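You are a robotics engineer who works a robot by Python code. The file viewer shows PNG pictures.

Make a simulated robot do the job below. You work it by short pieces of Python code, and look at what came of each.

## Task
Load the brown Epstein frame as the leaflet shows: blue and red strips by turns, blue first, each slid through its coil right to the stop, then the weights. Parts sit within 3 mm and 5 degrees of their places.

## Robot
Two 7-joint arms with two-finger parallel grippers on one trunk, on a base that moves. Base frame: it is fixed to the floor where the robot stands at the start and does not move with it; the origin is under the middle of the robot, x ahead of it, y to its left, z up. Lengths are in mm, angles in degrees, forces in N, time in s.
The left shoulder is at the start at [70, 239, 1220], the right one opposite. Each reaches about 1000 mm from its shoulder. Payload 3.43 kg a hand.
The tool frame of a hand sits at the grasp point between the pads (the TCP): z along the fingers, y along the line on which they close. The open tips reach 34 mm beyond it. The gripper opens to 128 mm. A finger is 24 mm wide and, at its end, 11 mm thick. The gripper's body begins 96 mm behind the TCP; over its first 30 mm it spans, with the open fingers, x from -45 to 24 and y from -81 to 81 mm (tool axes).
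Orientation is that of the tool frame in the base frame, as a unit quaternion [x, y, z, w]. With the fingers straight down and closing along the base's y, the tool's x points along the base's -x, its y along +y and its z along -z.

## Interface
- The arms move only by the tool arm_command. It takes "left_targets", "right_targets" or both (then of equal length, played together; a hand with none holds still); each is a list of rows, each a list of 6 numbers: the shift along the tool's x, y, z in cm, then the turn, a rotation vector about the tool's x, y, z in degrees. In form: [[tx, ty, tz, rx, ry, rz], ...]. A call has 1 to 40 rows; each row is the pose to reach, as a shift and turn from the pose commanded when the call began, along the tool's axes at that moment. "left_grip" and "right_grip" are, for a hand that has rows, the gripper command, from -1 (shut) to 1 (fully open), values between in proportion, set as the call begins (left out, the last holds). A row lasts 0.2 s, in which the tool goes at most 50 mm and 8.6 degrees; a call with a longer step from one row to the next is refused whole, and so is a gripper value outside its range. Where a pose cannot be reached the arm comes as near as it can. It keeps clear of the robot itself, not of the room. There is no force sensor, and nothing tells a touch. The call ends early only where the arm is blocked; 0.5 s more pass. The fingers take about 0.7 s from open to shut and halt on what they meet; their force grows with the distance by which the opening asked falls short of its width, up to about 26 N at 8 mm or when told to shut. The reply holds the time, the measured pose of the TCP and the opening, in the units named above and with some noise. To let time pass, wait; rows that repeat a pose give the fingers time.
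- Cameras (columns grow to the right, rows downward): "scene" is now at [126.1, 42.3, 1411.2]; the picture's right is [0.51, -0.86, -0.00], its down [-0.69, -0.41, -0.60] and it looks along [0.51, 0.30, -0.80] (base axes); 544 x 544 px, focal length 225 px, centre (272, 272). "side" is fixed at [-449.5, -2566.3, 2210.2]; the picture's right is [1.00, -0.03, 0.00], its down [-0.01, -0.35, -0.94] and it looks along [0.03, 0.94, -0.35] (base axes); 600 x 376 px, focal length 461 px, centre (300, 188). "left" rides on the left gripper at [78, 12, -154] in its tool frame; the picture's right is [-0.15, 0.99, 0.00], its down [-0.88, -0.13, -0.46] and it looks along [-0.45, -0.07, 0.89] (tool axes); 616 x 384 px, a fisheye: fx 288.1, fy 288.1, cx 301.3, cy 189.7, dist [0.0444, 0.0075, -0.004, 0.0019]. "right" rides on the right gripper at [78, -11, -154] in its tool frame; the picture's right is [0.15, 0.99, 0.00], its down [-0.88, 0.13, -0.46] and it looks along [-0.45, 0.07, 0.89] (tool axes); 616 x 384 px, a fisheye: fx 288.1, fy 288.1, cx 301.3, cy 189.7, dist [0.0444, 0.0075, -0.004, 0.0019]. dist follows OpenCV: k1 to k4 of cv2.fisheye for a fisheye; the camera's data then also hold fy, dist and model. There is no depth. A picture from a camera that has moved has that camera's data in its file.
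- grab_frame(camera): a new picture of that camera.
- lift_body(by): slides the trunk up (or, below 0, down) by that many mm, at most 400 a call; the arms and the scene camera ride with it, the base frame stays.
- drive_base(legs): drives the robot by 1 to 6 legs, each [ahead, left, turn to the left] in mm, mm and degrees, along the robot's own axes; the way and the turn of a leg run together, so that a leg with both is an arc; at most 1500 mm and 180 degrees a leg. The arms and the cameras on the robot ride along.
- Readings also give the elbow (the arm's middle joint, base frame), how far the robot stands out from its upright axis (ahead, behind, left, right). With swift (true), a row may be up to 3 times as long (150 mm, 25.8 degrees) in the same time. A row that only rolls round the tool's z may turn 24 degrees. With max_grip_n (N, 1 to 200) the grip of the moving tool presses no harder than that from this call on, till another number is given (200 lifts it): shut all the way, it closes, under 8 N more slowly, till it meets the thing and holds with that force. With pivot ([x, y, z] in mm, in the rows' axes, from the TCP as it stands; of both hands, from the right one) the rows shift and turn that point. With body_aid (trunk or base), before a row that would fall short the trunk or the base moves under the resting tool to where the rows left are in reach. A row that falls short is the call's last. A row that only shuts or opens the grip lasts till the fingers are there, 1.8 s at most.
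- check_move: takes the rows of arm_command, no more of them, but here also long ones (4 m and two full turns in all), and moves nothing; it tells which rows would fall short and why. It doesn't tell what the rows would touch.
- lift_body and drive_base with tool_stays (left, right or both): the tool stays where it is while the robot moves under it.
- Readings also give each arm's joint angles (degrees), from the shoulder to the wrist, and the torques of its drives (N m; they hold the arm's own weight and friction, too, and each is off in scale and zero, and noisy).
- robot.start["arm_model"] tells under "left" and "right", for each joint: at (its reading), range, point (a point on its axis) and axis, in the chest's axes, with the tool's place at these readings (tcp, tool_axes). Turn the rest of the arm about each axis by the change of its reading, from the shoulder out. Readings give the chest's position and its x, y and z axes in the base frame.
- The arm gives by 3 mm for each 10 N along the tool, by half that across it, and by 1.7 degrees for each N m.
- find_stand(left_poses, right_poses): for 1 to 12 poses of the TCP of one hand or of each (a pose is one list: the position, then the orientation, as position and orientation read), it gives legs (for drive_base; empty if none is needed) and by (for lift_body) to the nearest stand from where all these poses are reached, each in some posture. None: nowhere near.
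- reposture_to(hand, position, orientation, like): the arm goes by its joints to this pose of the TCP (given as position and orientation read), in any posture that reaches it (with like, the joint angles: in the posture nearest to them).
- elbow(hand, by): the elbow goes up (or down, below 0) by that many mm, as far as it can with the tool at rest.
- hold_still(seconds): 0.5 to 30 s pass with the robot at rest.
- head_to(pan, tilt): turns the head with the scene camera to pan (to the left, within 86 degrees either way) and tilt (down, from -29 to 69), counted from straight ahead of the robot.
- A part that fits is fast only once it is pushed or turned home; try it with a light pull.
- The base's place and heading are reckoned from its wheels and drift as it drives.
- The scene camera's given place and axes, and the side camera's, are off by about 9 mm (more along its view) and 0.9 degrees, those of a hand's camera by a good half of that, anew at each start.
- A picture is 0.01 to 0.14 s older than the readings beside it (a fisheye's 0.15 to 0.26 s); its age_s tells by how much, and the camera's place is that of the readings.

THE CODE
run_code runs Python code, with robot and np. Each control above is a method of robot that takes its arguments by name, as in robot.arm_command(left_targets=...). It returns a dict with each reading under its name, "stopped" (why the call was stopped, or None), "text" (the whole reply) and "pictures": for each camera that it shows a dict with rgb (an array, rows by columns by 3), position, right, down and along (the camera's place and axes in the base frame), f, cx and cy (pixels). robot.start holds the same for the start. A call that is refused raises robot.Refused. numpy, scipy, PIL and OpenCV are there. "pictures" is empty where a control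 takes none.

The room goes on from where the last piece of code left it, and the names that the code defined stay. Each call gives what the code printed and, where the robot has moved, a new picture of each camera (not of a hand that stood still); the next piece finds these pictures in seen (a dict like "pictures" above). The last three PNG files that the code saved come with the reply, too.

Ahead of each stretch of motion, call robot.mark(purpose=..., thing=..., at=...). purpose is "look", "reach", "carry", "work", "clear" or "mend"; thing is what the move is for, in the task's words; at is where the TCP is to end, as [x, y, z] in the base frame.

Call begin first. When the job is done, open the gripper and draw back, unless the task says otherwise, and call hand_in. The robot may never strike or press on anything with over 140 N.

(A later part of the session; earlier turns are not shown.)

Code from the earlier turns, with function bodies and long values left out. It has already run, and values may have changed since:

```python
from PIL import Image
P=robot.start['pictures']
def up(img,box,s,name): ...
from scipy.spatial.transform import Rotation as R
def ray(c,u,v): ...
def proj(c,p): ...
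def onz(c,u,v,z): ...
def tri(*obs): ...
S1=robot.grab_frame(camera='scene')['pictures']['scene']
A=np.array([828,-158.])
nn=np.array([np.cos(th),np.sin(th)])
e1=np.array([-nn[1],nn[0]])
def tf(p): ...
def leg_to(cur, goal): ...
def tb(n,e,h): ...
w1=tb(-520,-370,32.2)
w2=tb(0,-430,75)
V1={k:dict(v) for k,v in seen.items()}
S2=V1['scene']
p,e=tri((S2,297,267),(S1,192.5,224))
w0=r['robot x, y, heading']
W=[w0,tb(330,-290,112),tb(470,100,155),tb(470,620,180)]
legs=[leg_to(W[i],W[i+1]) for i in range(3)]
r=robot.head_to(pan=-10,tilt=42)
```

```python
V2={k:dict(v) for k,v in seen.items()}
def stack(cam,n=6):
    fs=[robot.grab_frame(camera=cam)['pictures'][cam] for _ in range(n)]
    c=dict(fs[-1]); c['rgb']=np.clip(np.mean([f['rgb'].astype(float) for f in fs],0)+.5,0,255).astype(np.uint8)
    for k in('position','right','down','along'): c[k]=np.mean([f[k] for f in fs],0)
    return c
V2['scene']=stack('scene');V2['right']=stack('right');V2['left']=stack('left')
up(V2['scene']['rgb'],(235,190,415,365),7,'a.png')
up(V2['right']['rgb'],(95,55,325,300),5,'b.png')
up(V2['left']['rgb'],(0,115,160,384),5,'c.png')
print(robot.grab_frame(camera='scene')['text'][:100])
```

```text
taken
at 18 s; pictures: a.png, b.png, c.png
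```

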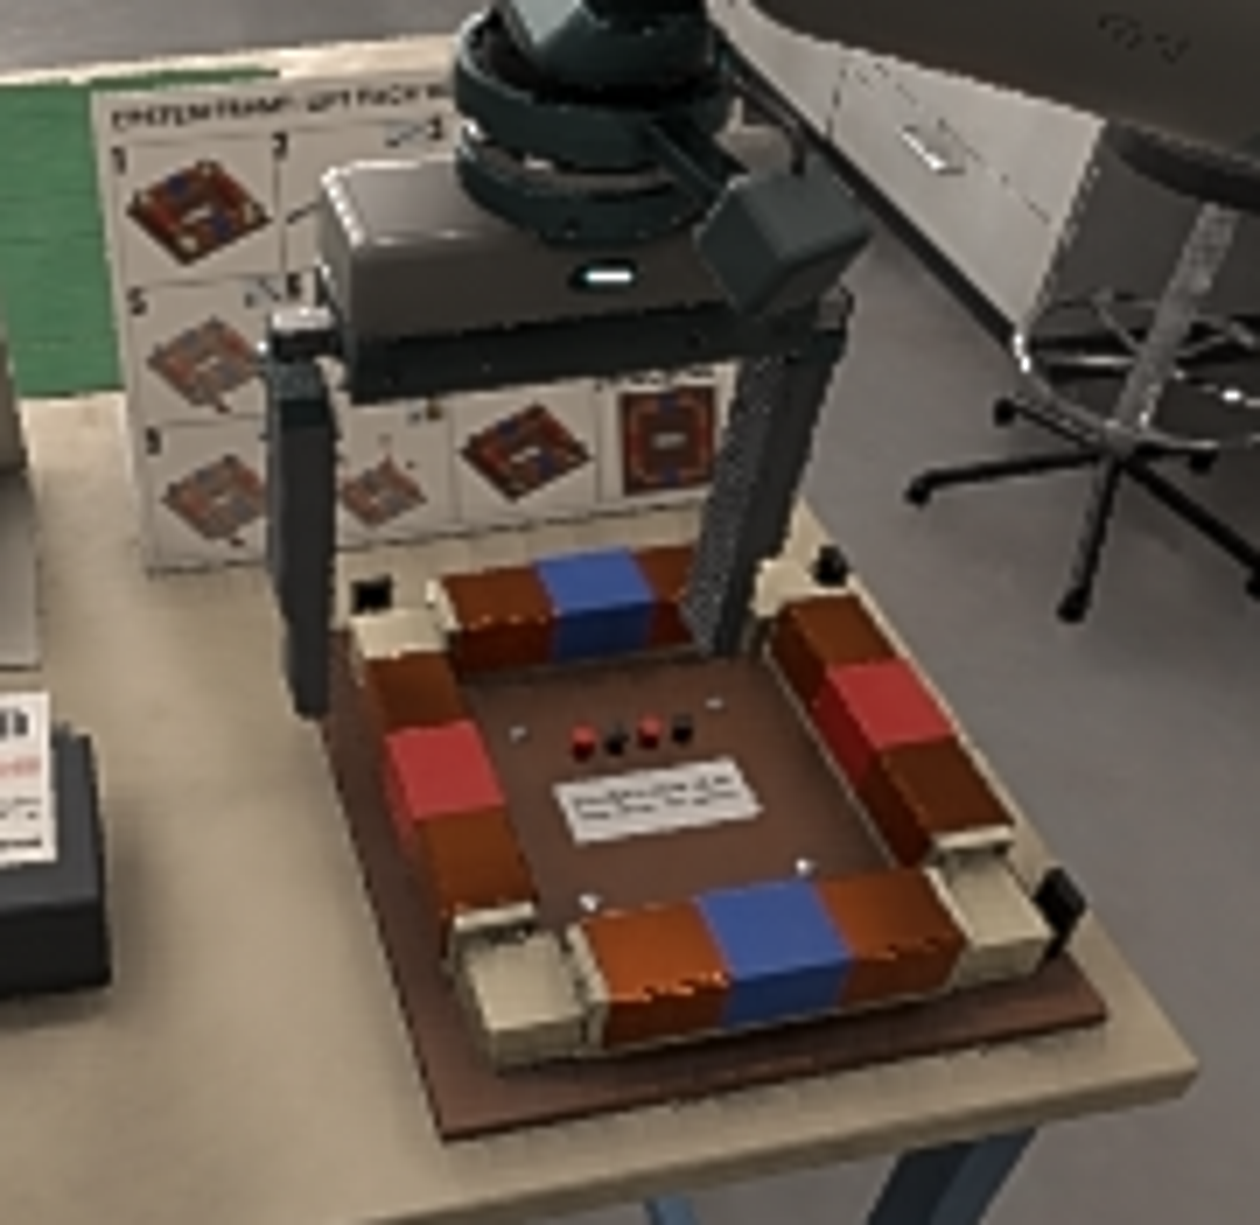

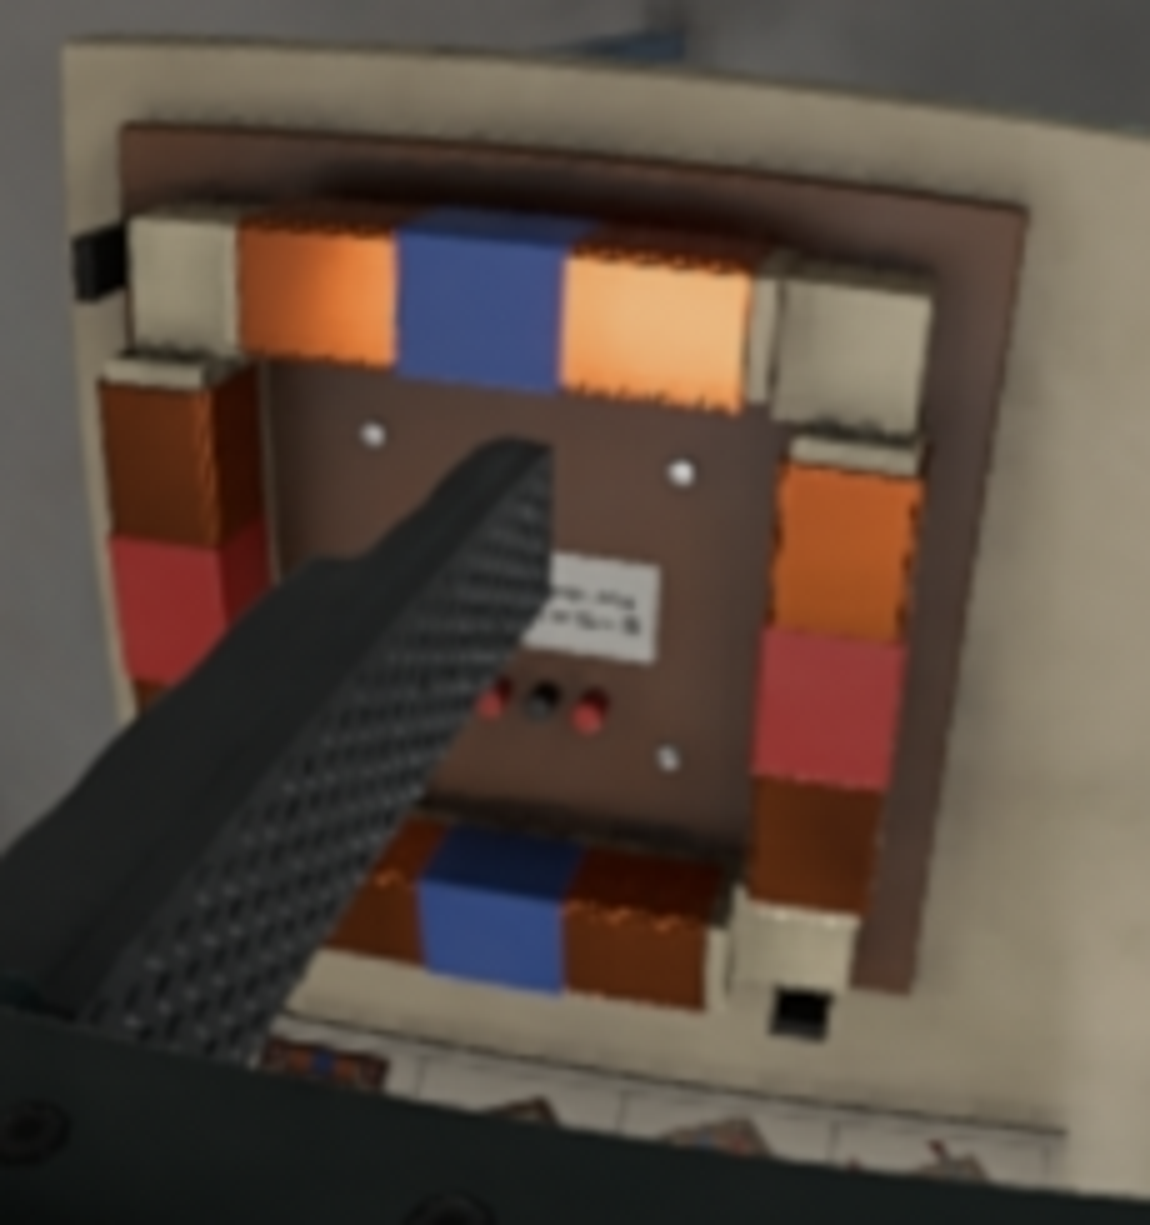

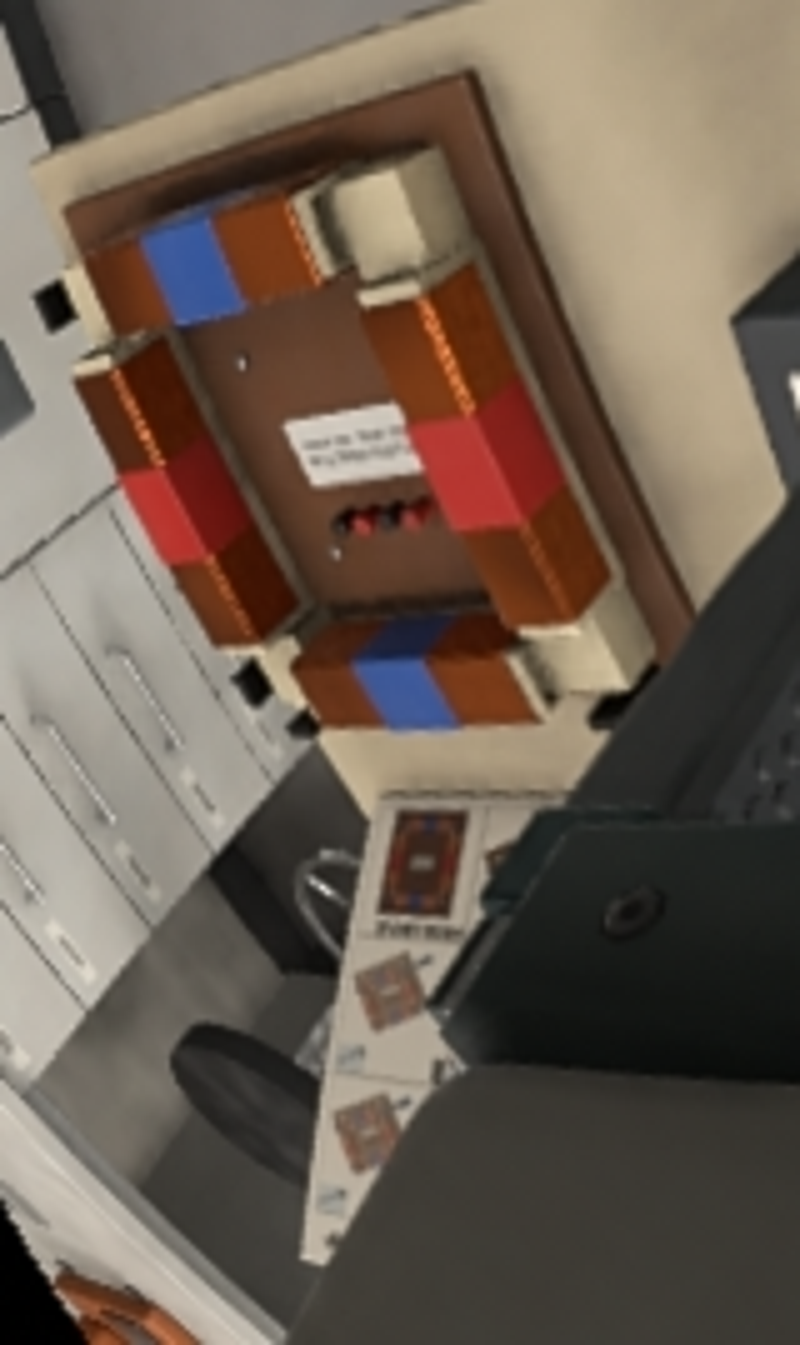

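```python
import time
S3,L3,R3=V2['scene'],V2['left'],V2['right']
def sc(x,y): return (S3,235+x/7-.43,190+y/7-.43)
def rc(x,y): return (R3,95+x/5-.4,55+y/5-.4)
def lc(x,y): return (L3,x/5-.4,115+y/5-.4)
pts=dict(plateNL=(sc(443,1132),rc(1028,212),lc(472,72)),plateNR=(sc(1103,1012),rc(122,127),lc(66,208)),
 tableNR=(sc(1197,1062),rc(64,42),lc(30,163)),blockNLtop=(sc(487,1028),rc(932,293),lc(398,168)),
 screwNL=(sc(589,901),rc(681,472)),screwNR=(sc(804,865),rc(373,434),lc(241,363)),screwFL=(sc(518,733),rc(668,757)),
 leafBL=(sc(148,576),rc(1064,1132)),tapeA=(sc(725,975),rc(564,256),lc(212,214)),tapeB=(sc(846,955),rc(399,231),lc(143,234)),
 rackcorner=((S3,26,412),(L3,456,56),(R3,595,160)))
for k,v in pts.items():
    p,e=tri(*v);print(k,p,tf(p),e)
up(L3['rgb'],(245,70,460,245),6,'a.png')
up(S3['rgb'],(40,225,260,400),6,'b.png')
up(V2['side']['rgb'],(310,150,530,265),6,'c.png')
```

```text
plateNL [1234.3  508.2  856. ] [ -8. 780.] [3.8, 1.1, 3.9]
plateNR [1419.   792.8  863.3] [  -3. 1120.] [5.4, 4.2, 5.8]
tableNR [1462.9  804.5  854.7] [  28. 1153.] [6.8, 4.1, 7.0]
blockNLtop [1226.7  544.6  895.8] [-34. 807.] [3.3, 0.6, 3.0]
screwNL [1200.6  662.7  863.3] [-119.  893.] [1.2, 1.2]
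screwNR [1268.   761.1  867.8] [-114. 1013.] [3.5, 3.1, 3.6]
screwFL [1090.4  737.9  848. ] [-252.  899.] [1.5, 1.5]
leafBL [812.5 678.9 829. ] [-457.  702.] [2.5, 2.5]
tapeA [1292.6  638.3  915.8] [-28. 922.] [4.4, 4.0, 6.0]
tapeB [1325.4  684.9  918.7] [-25. 978.] [5.0, 2.8, 5.8]
rackcorner [ 833.9 -167.6  848.2] [10. -5.] [9.9, 2.2, 8.7]
at 18 s; pictures: a.png, b.png, c.png
```

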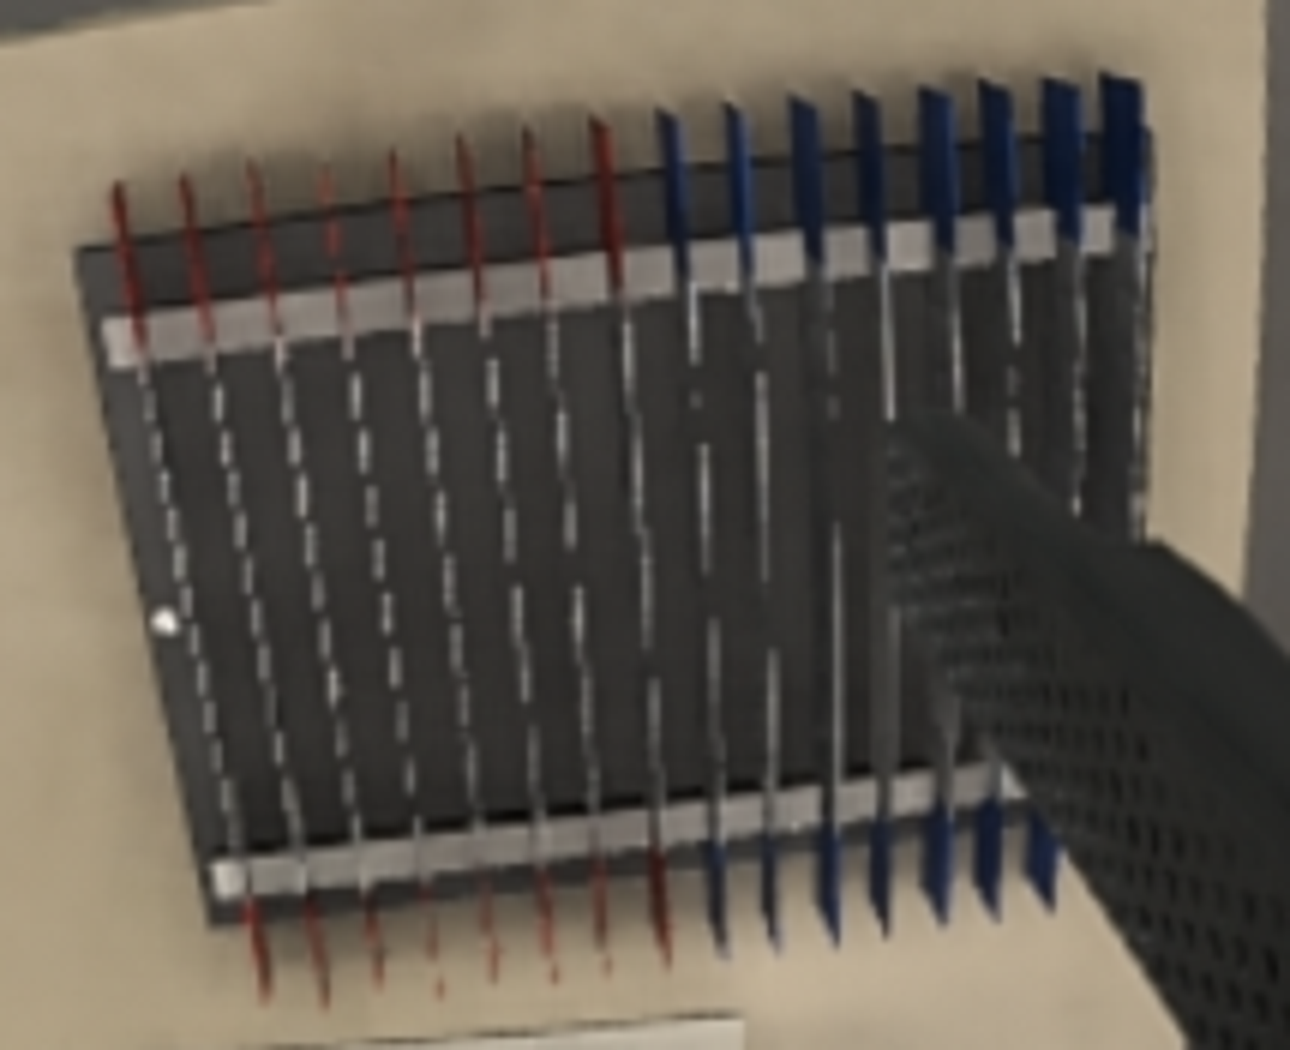

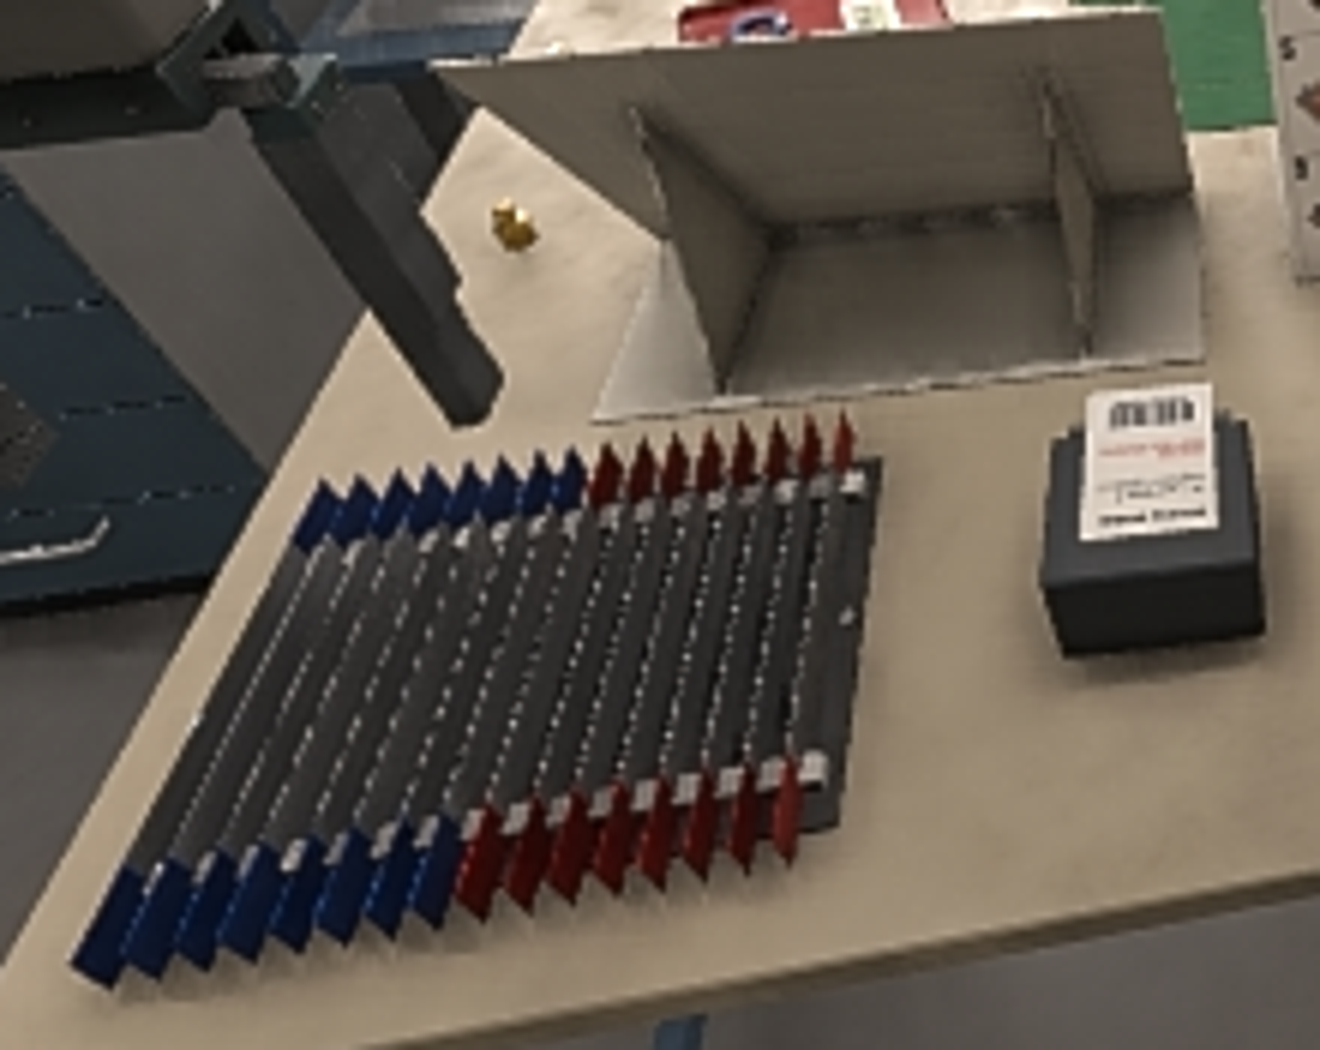

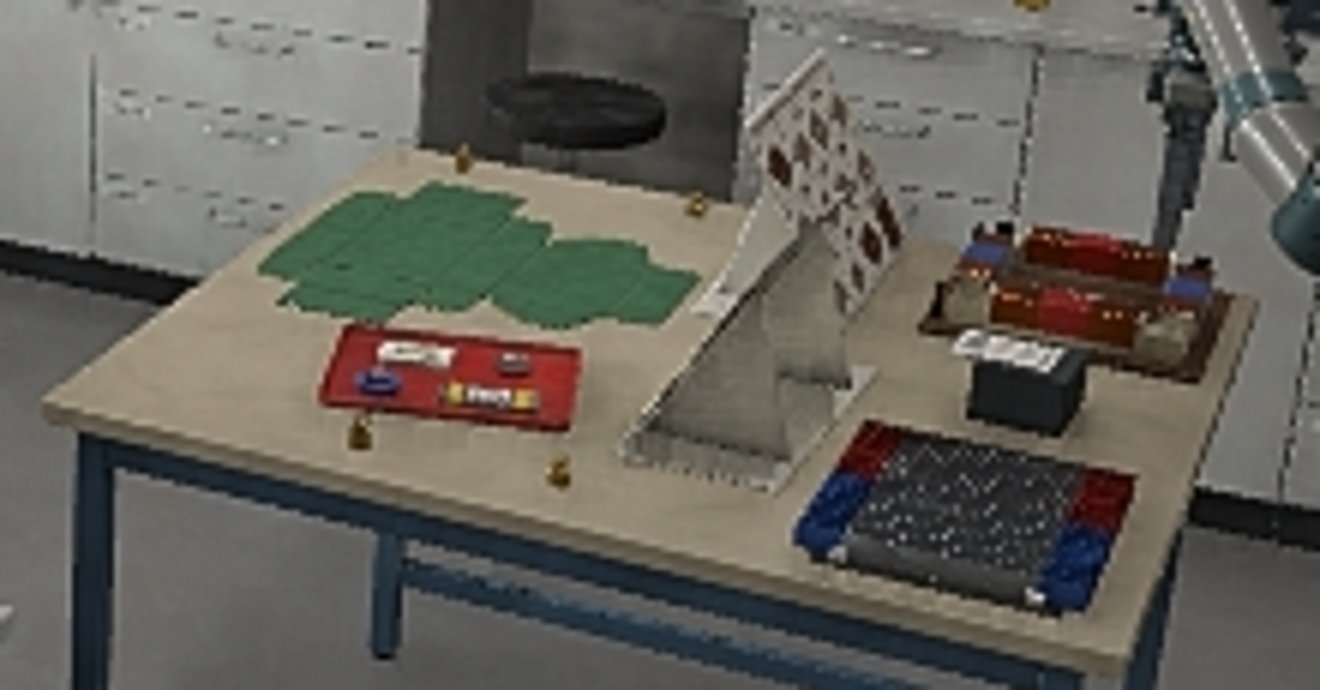

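```python
from scipy.spatial.transform import Slerp
from scipy.optimize import least_squares
def H(Rm,p):
    T=np.eye(4);T[:3,:3]=Rm;T[:3,3]=p;return T
def inv(T): return H(T[:3,:3].T,-T[:3,:3].T@T[:3,3])
def unit(v): v=np.array(v,float);return v/np.linalg.norm(v)
def rot(ax,deg): return R.from_rotvec(unit(ax)*np.radians(deg)).as_matrix()
TW=H(rot([0,0,1],-32.0),[A[0],A[1],0])   # table frame (n,e,z) -> base
def zx(z,x):
    z=unit(z);x=np.array(x,float);x=unit(x-z*(x@z));return np.stack([x,np.cross(z,x),z],1)
state={'r':r}
def meas(h,rr=None):
    rr=rr or state['r']
    return inv(TW)@H(R.from_quat(rr[h+'_orientation']).as_matrix(),rr[h+'_position'])
AM=robot.start['arm_model']
def fk_all(h,q):
    m=AM[h];T=np.eye(4);pts=[];axs=[]
    for i in range(7):
        a=np.array(m['axis'][i]);a=a/np.linalg.norm(a);p=np.array(m['point'][i])
        pts.append(T[:3,:3]@p+T[:3,3]);axs.append(T[:3,:3]@a)
        Rm=R.from_rotvec(a*np.radians(q[i]-m['at'][i])).as_matrix()
        T=T@H(Rm,p-Rm@p)
    Rt=R.from_matrix(np.array(m['tool_axes']).T).as_matrix()
    return T@H(Rt,m['tcp']),np.array(pts),np.array(axs)
def chest(rr=None):
    rr=rr or state['r']
    return inv(TW)@H(R.from_matrix(np.array(rr['chest axes']).T).as_matrix(),rr['chest position'])
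for h in('left','right'):
    T,_,_=fk_all(h,r[h+'_joint angles']);print(h,(chest()@T)[:3,3],meas(h)[:3,3])
print(chest())
def pdiff(Ta,Tb): return np.linalg.norm(Ta[:3,3]-Tb[:3,3]),np.degrees(R.from_matrix(Ta[:3,:3].T@Tb[:3,:3]).magnitude())
def lerp(Ta,Tb,s):
    rv=R.from_matrix(Ta[:3,:3].T@Tb[:3,:3]).as_rotvec()
    return H(Ta[:3,:3]@R.from_rotvec(rv*s).as_matrix(),Ta[:3,3]*(1-s)+Tb[:3,3]*s)
def seg(Ta,Tb,v=45,w=8):
    d,a=pdiff(Ta,Tb);n=max(1,int(np.ceil(max(d/v,a/w)-1e-6)))
    return [lerp(Ta,Tb,(i+1)/n) for i in range(n)]
def rows_of(T0,Ts):
    out=[]
    for T in Ts:
        D=inv(T0)@T
        out.append([float(x) for x in list(D[:3,3]/10)+list(np.degrees(R.from_matrix(D[:3,:3]).as_rotvec()))])
    return out
def camT(h):
    s=1 if h=='left' else -1
    c=P[h];Tt=H(R.from_quat(robot.start[h+'_orientation']).as_matrix(),robot.start[h+'_position'])
    return inv(Tt)@H(np.stack([c['right'],c['down'],c['along']],1),c['position'])
np.set_printoptions(precision=3)
print(camT('left'),camT('right'))
np.set_printoptions(precision=1)
def toT(c):
    c=dict(c);Ti=inv(TW)
    c['position']=Ti[:3,:3]@np.array(c['position'])+Ti[:3,3]
    for k in('right','down','along'): c[k]=Ti[:3,:3]@np.array(c[k])
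    return c
# leaflet corners
for nm,(u,v,z) in dict(BL=(256,272,850),).items(): print(nm,onz(toT(S3),u,v,z))
print('TL',tri((toT(S3),247.6,202.6),(toT(V2['side']),434.5,171)))
print('TR',tri((toT(L3),60,366),(toT(V2['side']),447,158)))
Rl=zx([-np.cos(np.radians(14)),0,-np.sin(np.radians(14))],[0,0,-1])
Tl=H(Rl,[0,0,0]); cpos=np.array([-235,905,1095.]); Tl[:3,3]=cpos-Rl@camT('right')[:3,3]
print(Tl)
Ts=seg(meas('right'),Tl)
print(robot.check_move(right_targets=rows_of(meas('right'),Ts)))
```

```text
left [ -28.6  306.2 1249.8] [ -34.3  306.  1246.1]
right [  -4.7  774.7 1210.6] [ -10.   775.5 1207.3]
[[  -1.    -0.    -0.   481.5]
 [   0.    -1.    -0.   610.3]
 [  -0.    -0.     1.  1337.1]
 [   0.     0.     0.     1. ]]
[[  -0.147   -0.881   -0.45    76.2  ]
 [   0.989   -0.13    -0.069   10.2  ]
 [   0.002   -0.455    0.89  -154.5  ]
 [   0.       0.       0.       1.   ]] [[   0.147   -0.881   -0.45    77.1  ]
 [   0.989    0.131    0.067   -9.5  ]
 [   0.      -0.455    0.89  -155.1  ]
 [   0.       0.       0.       1.   ]]
BL [-428.7  701.1  850. ]
TL (array([-602.1,  698.6, 1101.5]), [5.6, 5.6])
TR (array([-621.6, 1192.5, 1082. ]), [13.5, 13.5])
[[   0.2    0.    -1.  -404.1]
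 [   0.    -1.     0.   895.5]
 [  -1.    -0.    -0.2 1132.3]
 [   0.     0.     0.     1. ]]
{'stopped': None, 'text': 'right hand would fall short: row 9, 10 (row 9: joint 5 at its end (1 is at the shoulder); short by 8.0 mm and 2.0 degrees; another posture of the arm reaches the last pose; with body_aid the robot looks for a place from which the rows are in reach)', 'right hand would fall short': 'row 9, 10 (row 9: joint 5 at its end (1 is at the shoulder); short by 8.0 mm and 2.0 degrees; another posture of the arm reaches the last pose; with body_aid the robot looks for a place from which the rows are in reach)', 'pictures': {}}
at 18 s; pictures: scene, side
```

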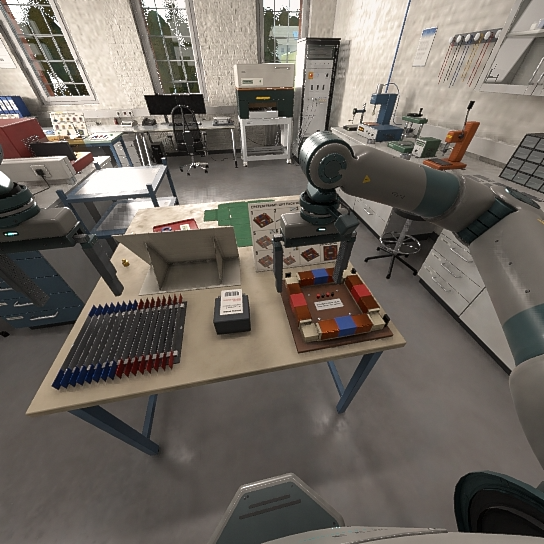

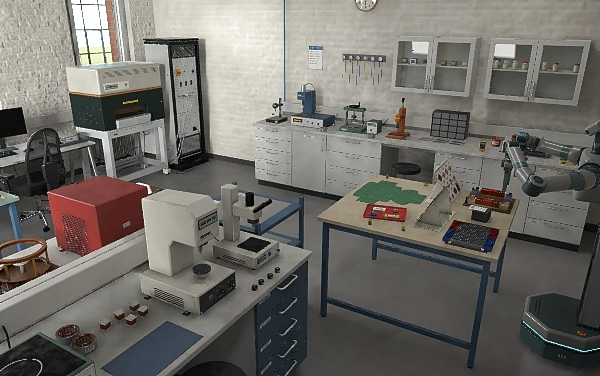

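```python
def pub(p): return [float(x) for x in (TW@np.append(np.array(p,float),1))[:3]]
def mark(purpose,thing,T):
    p=T[:3,3] if np.ndim(T)==2 else T
    robot.mark(purpose=purpose,thing=thing,at=pub(p))
def chk(h,Ts,T0=None):
    T0=meas(h) if T0 is None else T0
    return robot.check_move(**{h+'_targets':rows_of(T0,Ts)})['text']
def gcmd(gap): return float(np.clip(gap/64.-1,-1,1))
def run(h,Ts,gap=None,T0=None,**kw):
    T0=meas(h) if T0 is None else T0
    a={h+'_targets':rows_of(T0,Ts)}
    if gap is not None: a[h+'_grip']=gcmd(gap)
    rr=robot.arm_command(**a,**kw);state['r']=rr
    d=pdiff(meas(h),Ts[-1])
    print(h,'t=%.1f'%rr['clock'],'stopped',rr['stopped'],'pos',meas(h)[:3,3],'err %.1f mm %.2f deg'%d,'gap',rr[h+'_finger_gap'],'q',rr[h+'_joint angles'])
    return rr
a=np.radians(45)
Rl=zx([-np.cos(a),0,-np.sin(a)],[0,0,-1])
Tl=H(Rl,[0,0,0]); cpos=np.array([-270,895,1135.]); Tl[:3,3]=cpos-Rl@camT('right')[:3,3]
Ts=seg(meas('right'),Tl)
t=chk('right',Ts);print(Tl[:3,3],t)
if 'short' not in t:
    mark('look','leaflet',Tl)
    run('right',Ts)
    LF=stack('right')
    Image.fromarray(LF['rgb'][:300,90:520][::-1,::-1]).resize((430*4,300*4),Image.LANCZOS).save('a.png')
```

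```text
[-434.2  885.5 1079.8] every row is in reach
right t=21.5 stopped None pos [-433.3  885.3 1080.5] err 1.1 mm 0.23 deg gap 128.2 q [79.2, 29.7, -82.6, 63.6, -129.1, 51.3, -135.7]
at 22 s; pictures: scene, right, side, a.png
```

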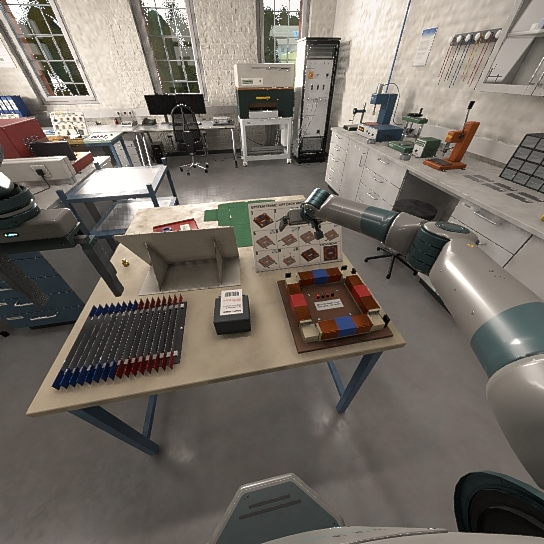

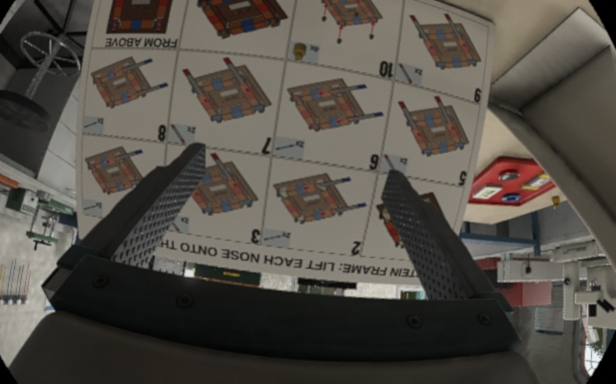

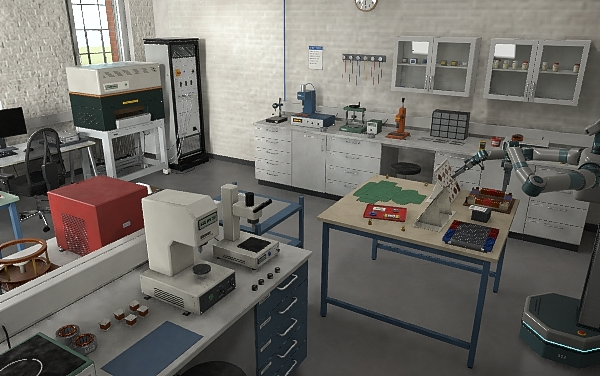

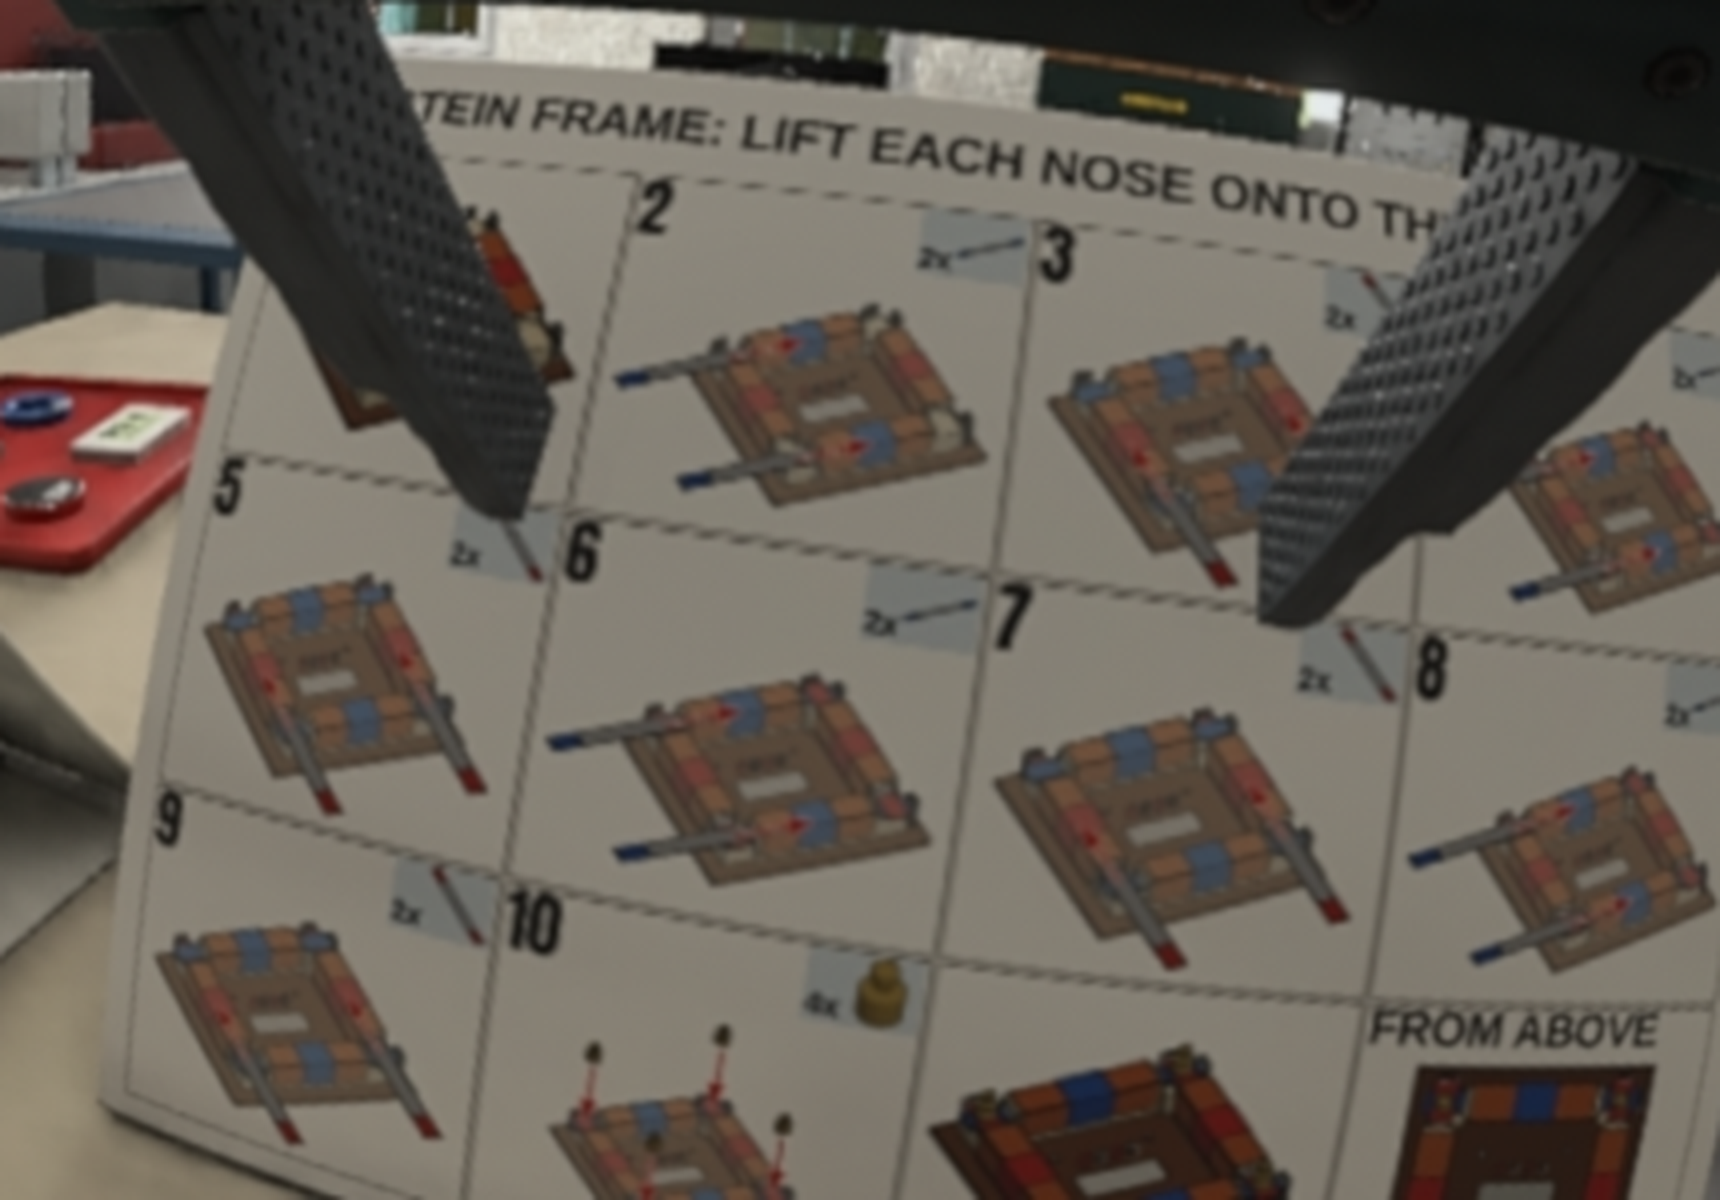

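```python
VIEWS={'R3':(toT(R3),'right'),'L3':(toT(L3),'left'),'LF':(toT(LF),'right')}
a=np.radians(80)
Rl=zx([-np.cos(a),0,-np.sin(a)],[0,0,-1])
Tl=H(Rl,[0,0,0]); cpos=np.array([-225,1020,1125.]); Tl[:3,3]=cpos-Rl@camT('right')[:3,3]
Ts=seg(meas('right'),Tl)
t=chk('right',Ts);print(Tl[:3,3],t)
if 'short' not in t:
    mark('look','leaflet and stops',Tl)
    run('right',Ts)
    c=stack('right');VIEWS['F1']=(toT(c),'right')
    Image.fromarray(c['rgb'][:280,130:560][::-1,::-1]).resize((430*4,280*4),Image.LANCZOS).save('a.png')
```

```text
[-327.9 1010.5  985.6] every row is in reach
right t=23.1 stopped None pos [-326.5 1013.2  986.2] err 3.1 mm 0.45 deg gap 128.2 q [78.0, 32.8, -82.9, 47.3, -100.2, 73.5, -166.2]
at 23 s; pictures: scene, right, side, a.png
```

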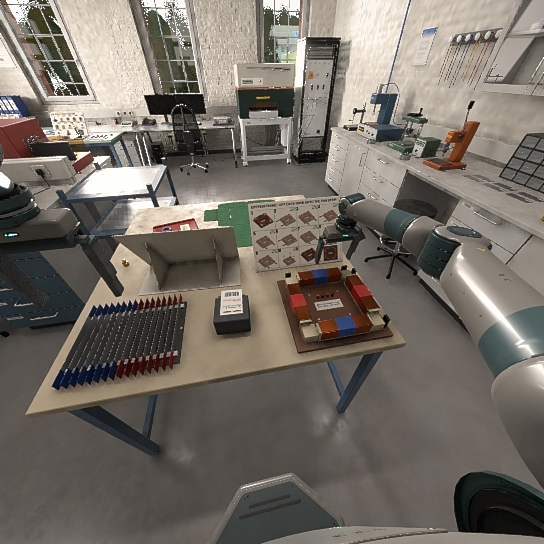

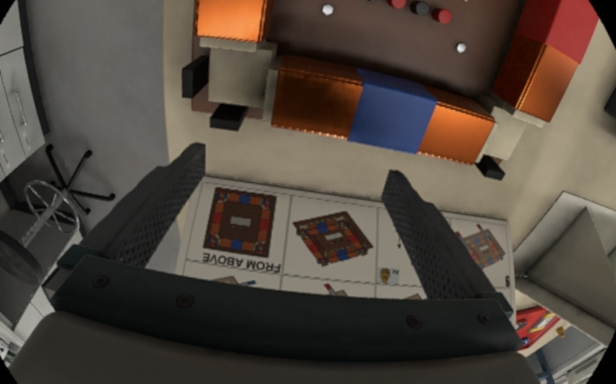

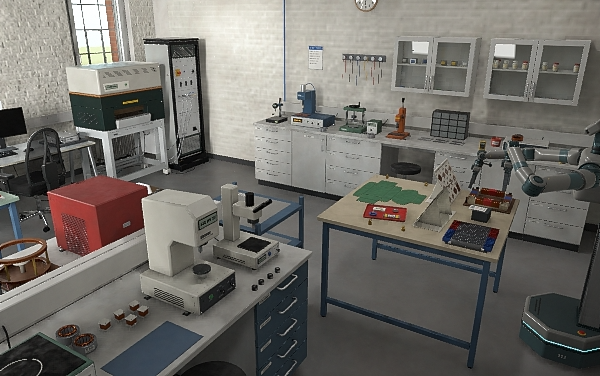

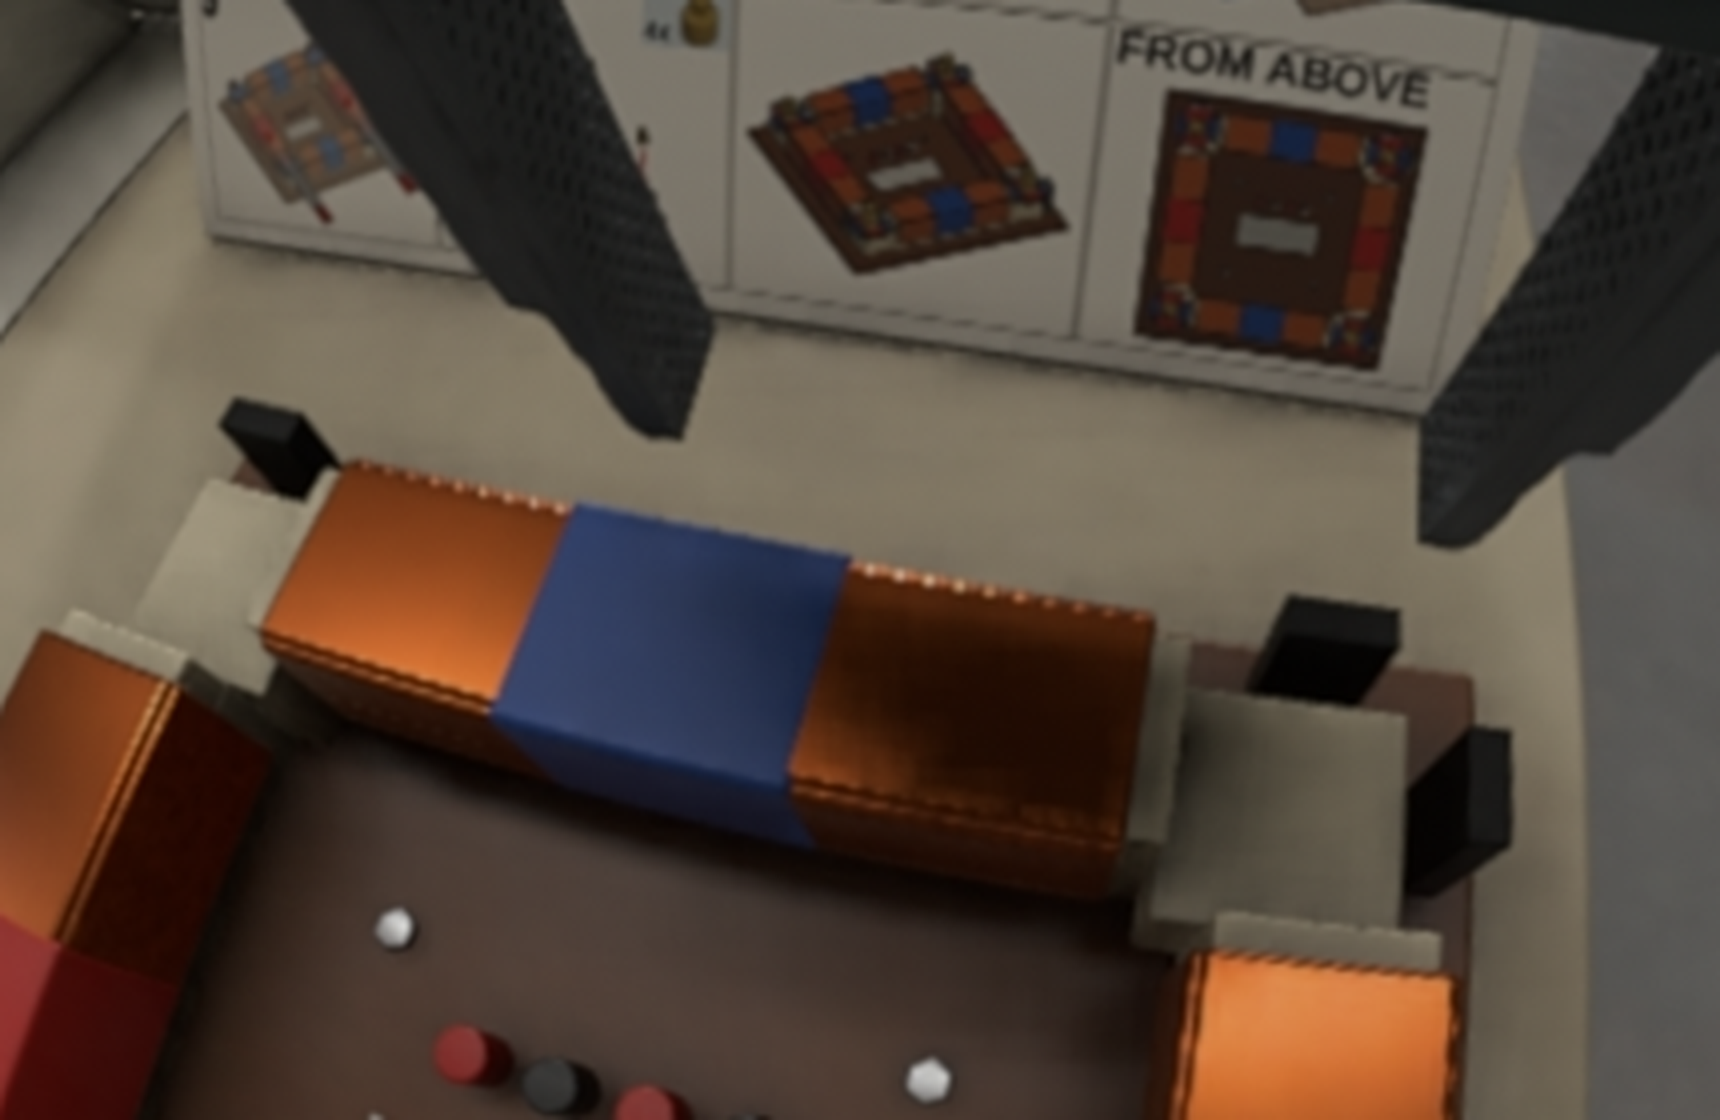

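```python
S4=stack('scene')
up(S4['rgb'],(244,196,348,276),12,'a.png')
LIM={h:np.array(AM[h]['range']) for h in AM}
def ik(h,Tc,q0,it=60,wnull=0.0,qpref=None):
    q=np.array(q0,float);lo,hi=LIM[h][:,0],LIM[h][:,1]
    for k in range(it):
        T,pts,axs=fk_all(h,q)
        ep=(Tc[:3,3]-T[:3,3])/300.;er=R.from_matrix(Tc[:3,:3]@T[:3,:3].T).as_rotvec()
        e=np.r_[ep,er]
        if np.linalg.norm(e)<2e-4 and (wnull==0 or k>4):break
        J=np.vstack([np.cross(axs,T[:3,3]-pts).T/300.,axs.T])
        Wt=np.ones(7)
        for _ in range(3):
            Jw=J*Wt;Ji=(Wt[:,None]*Jw.T)@np.linalg.inv(Jw@Jw.T+1e-4*np.eye(6))
            dq=np.degrees(Ji@e)
            if wnull and k<=4:
                m=25;g=-(np.clip(q-(hi-m),0,None)-np.clip(lo+m-q,0,None))*wnull
                dq+=(np.eye(7)-Ji@J)@g
            bad=((q>=hi-1e-6)&(dq>0))|((q<=lo+1e-6)&(dq<0))
            if not (bad&(Wt>0)).any():break
            Wt[bad]=0
        s=min(1,15/max(1e-9,np.abs(dq).max()));q=np.clip(q+dq*s,lo,hi)
    T,pts,axs=fk_all(h,q)
    return q,pdiff(T,Tc),pts
def sim(h,Ts,q0,C,verbose=True):
    q=np.array(q0,float);out=[]
    for T in Ts:
        q,e,pts=ik(h,inv(C)@T,q,wnull=0.3)
        el=C[:3,:3]@pts[3]+C[:3,3];out.append((q.copy(),e,el))
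        if verbose:print(T[:3,3],q,'err %.1f %.1f'%e,'elbow',el)
    return out
def campose(h,cpos,z,x):
    Rl=zx(z,x);return H(Rl,np.array(cpos)-Rl@camT(h)[:3,3])
a=np.radians(30)
for yaw in(0,15,30):
    Tl=campose('right',[105,890,985],rot([0,0,1],yaw)@[-np.cos(a),0,-np.sin(a)],[0,0,-1])
    Tm=lerp(meas('right'),Tl,.4);Tm[2,3]+=30
    Ts=seg(meas('right'),Tm)+seg(Tm,Tl)
    print(yaw,chk('right',Ts));o=sim('right',Ts,state['r']['right_joint angles'],chest(),False);print(Tl[:3,3],o[-1])
```

```text
0 right hand would fall short: row 6, 7 (row 6: joint 5 at its end (1 is at the shoulder); short by 22.0 mm and 4.0 degrees; another posture of the arm reaches the last pose; with body_aid the robot looks for a place from which the rows are in reach)
[-67.9 880.5 974.2] (array([  -4.6,   15.7,    1.1,  132.2, -164. ,   66.9, -172. ]), (np.float64(16.97874901210194), np.float64(6.550118633641282)), array([420., 970., 925.]))
15 every row is in reach
[-59.5 836.1 974.2] (array([  -3.9,   20.8,   -8.8,  132.8, -164. ,   63.5, -172. ]), (np.float64(1.4820075930235352), np.float64(0.5660903701596592)), array([ 415.6, 1000.8,  935. ]))
30 every row is in reach
[-40.  795.3 974.2] (array([   3.8,   41.8,  -28.8,  132.6, -160. ,   51.2, -157.6]), (np.float64(0.00011927040077266525), np.float64(2.225675916309713e-05)), array([ 371.2, 1127.7, 1011.2]))
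at 23 s; pictures: scene, side, a.png
```

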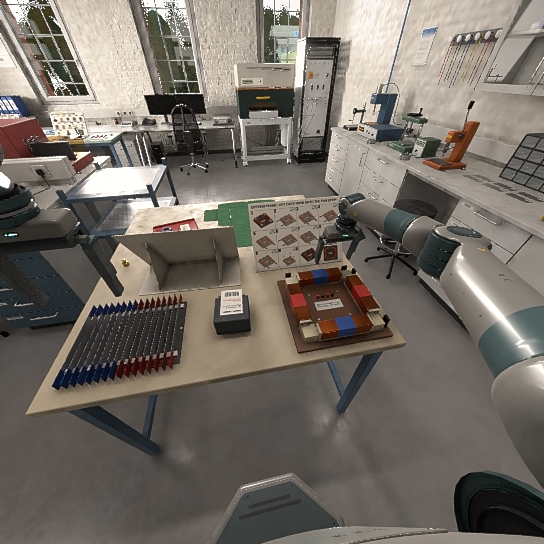

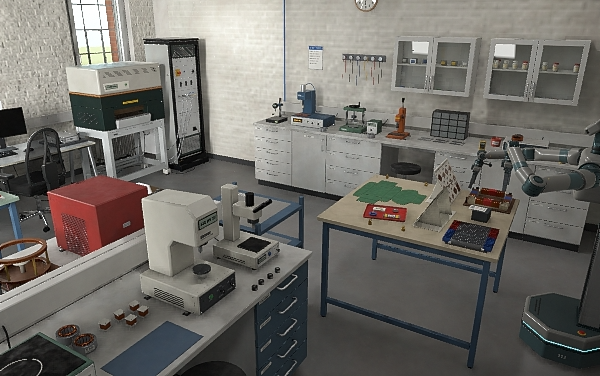

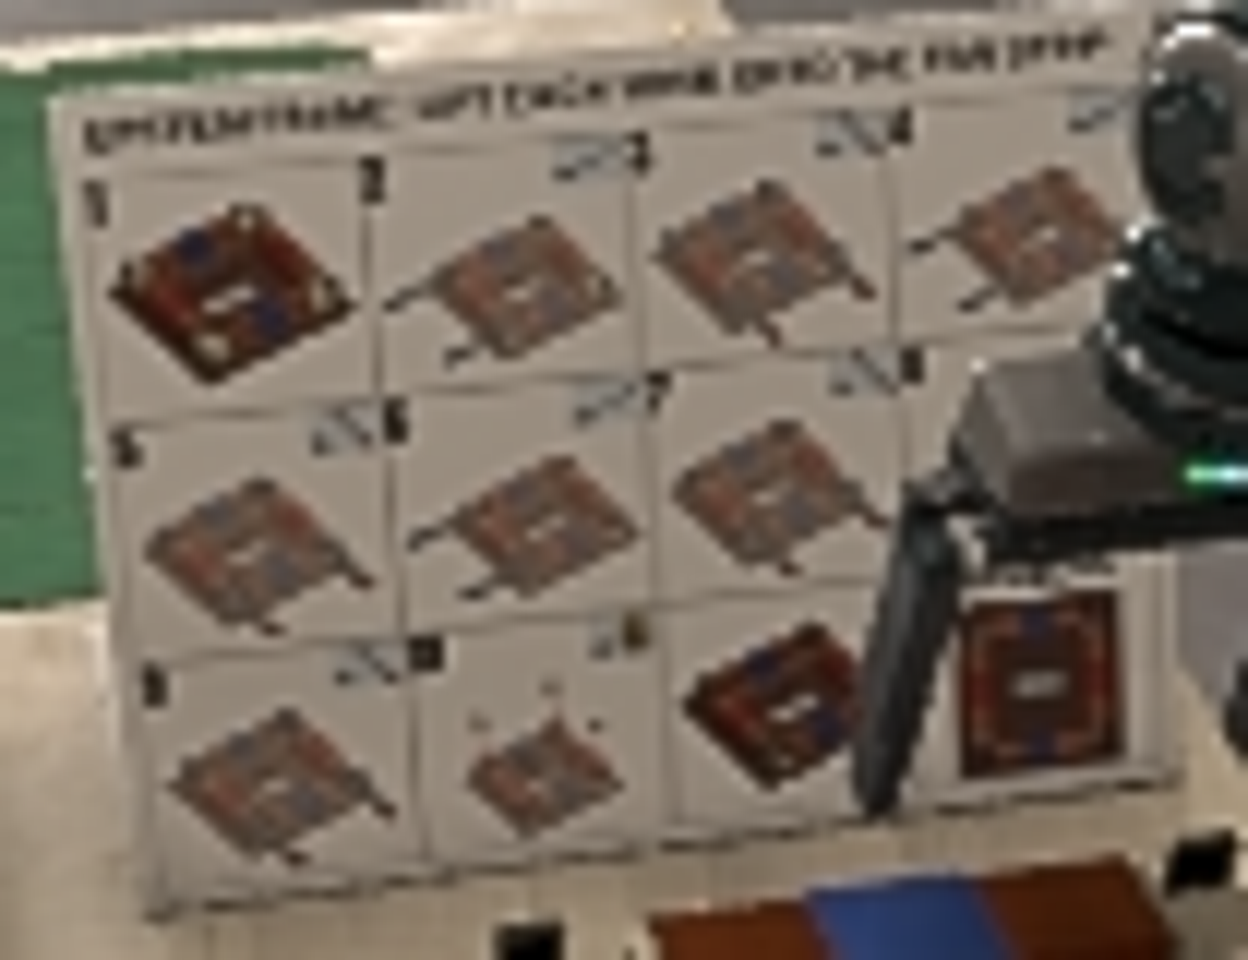

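```python
a=np.radians(30)
Tl=campose('right',[95,885,980],rot([0,0,1],30)@[-np.cos(a),0,-np.sin(a)],[0,0,-1])
Tm=lerp(meas('right'),Tl,.4);Tm[2,3]+=30
Ts=seg(meas('right'),Tm)+seg(Tm,Tl)
t=chk('right',Ts);print(t,Tl[:3,3])
if 'short' not in t:
    mark('look','coil mouth and strip rack',Tl)
    run('right',Ts)
    c=stack('right');VIEWS['F2']=(toT(c),'right')
    Image.fromarray(c['rgb'][:240,60:600][::-1,::-1]).resize((540*3,240*3),Image.LANCZOS).save('a.png')
```

```text
every row is in reach [-50.  790.3 969.2]
right t=26.5 stopped None pos [-51.2 790.1 971. ] err 2.2 mm 0.47 deg gap 128.2 q [9.1, 45.3, -36.2, 131.6, -164.2, 49.7, -149.4]
at 26 s; pictures: scene, right, side, a.png
```

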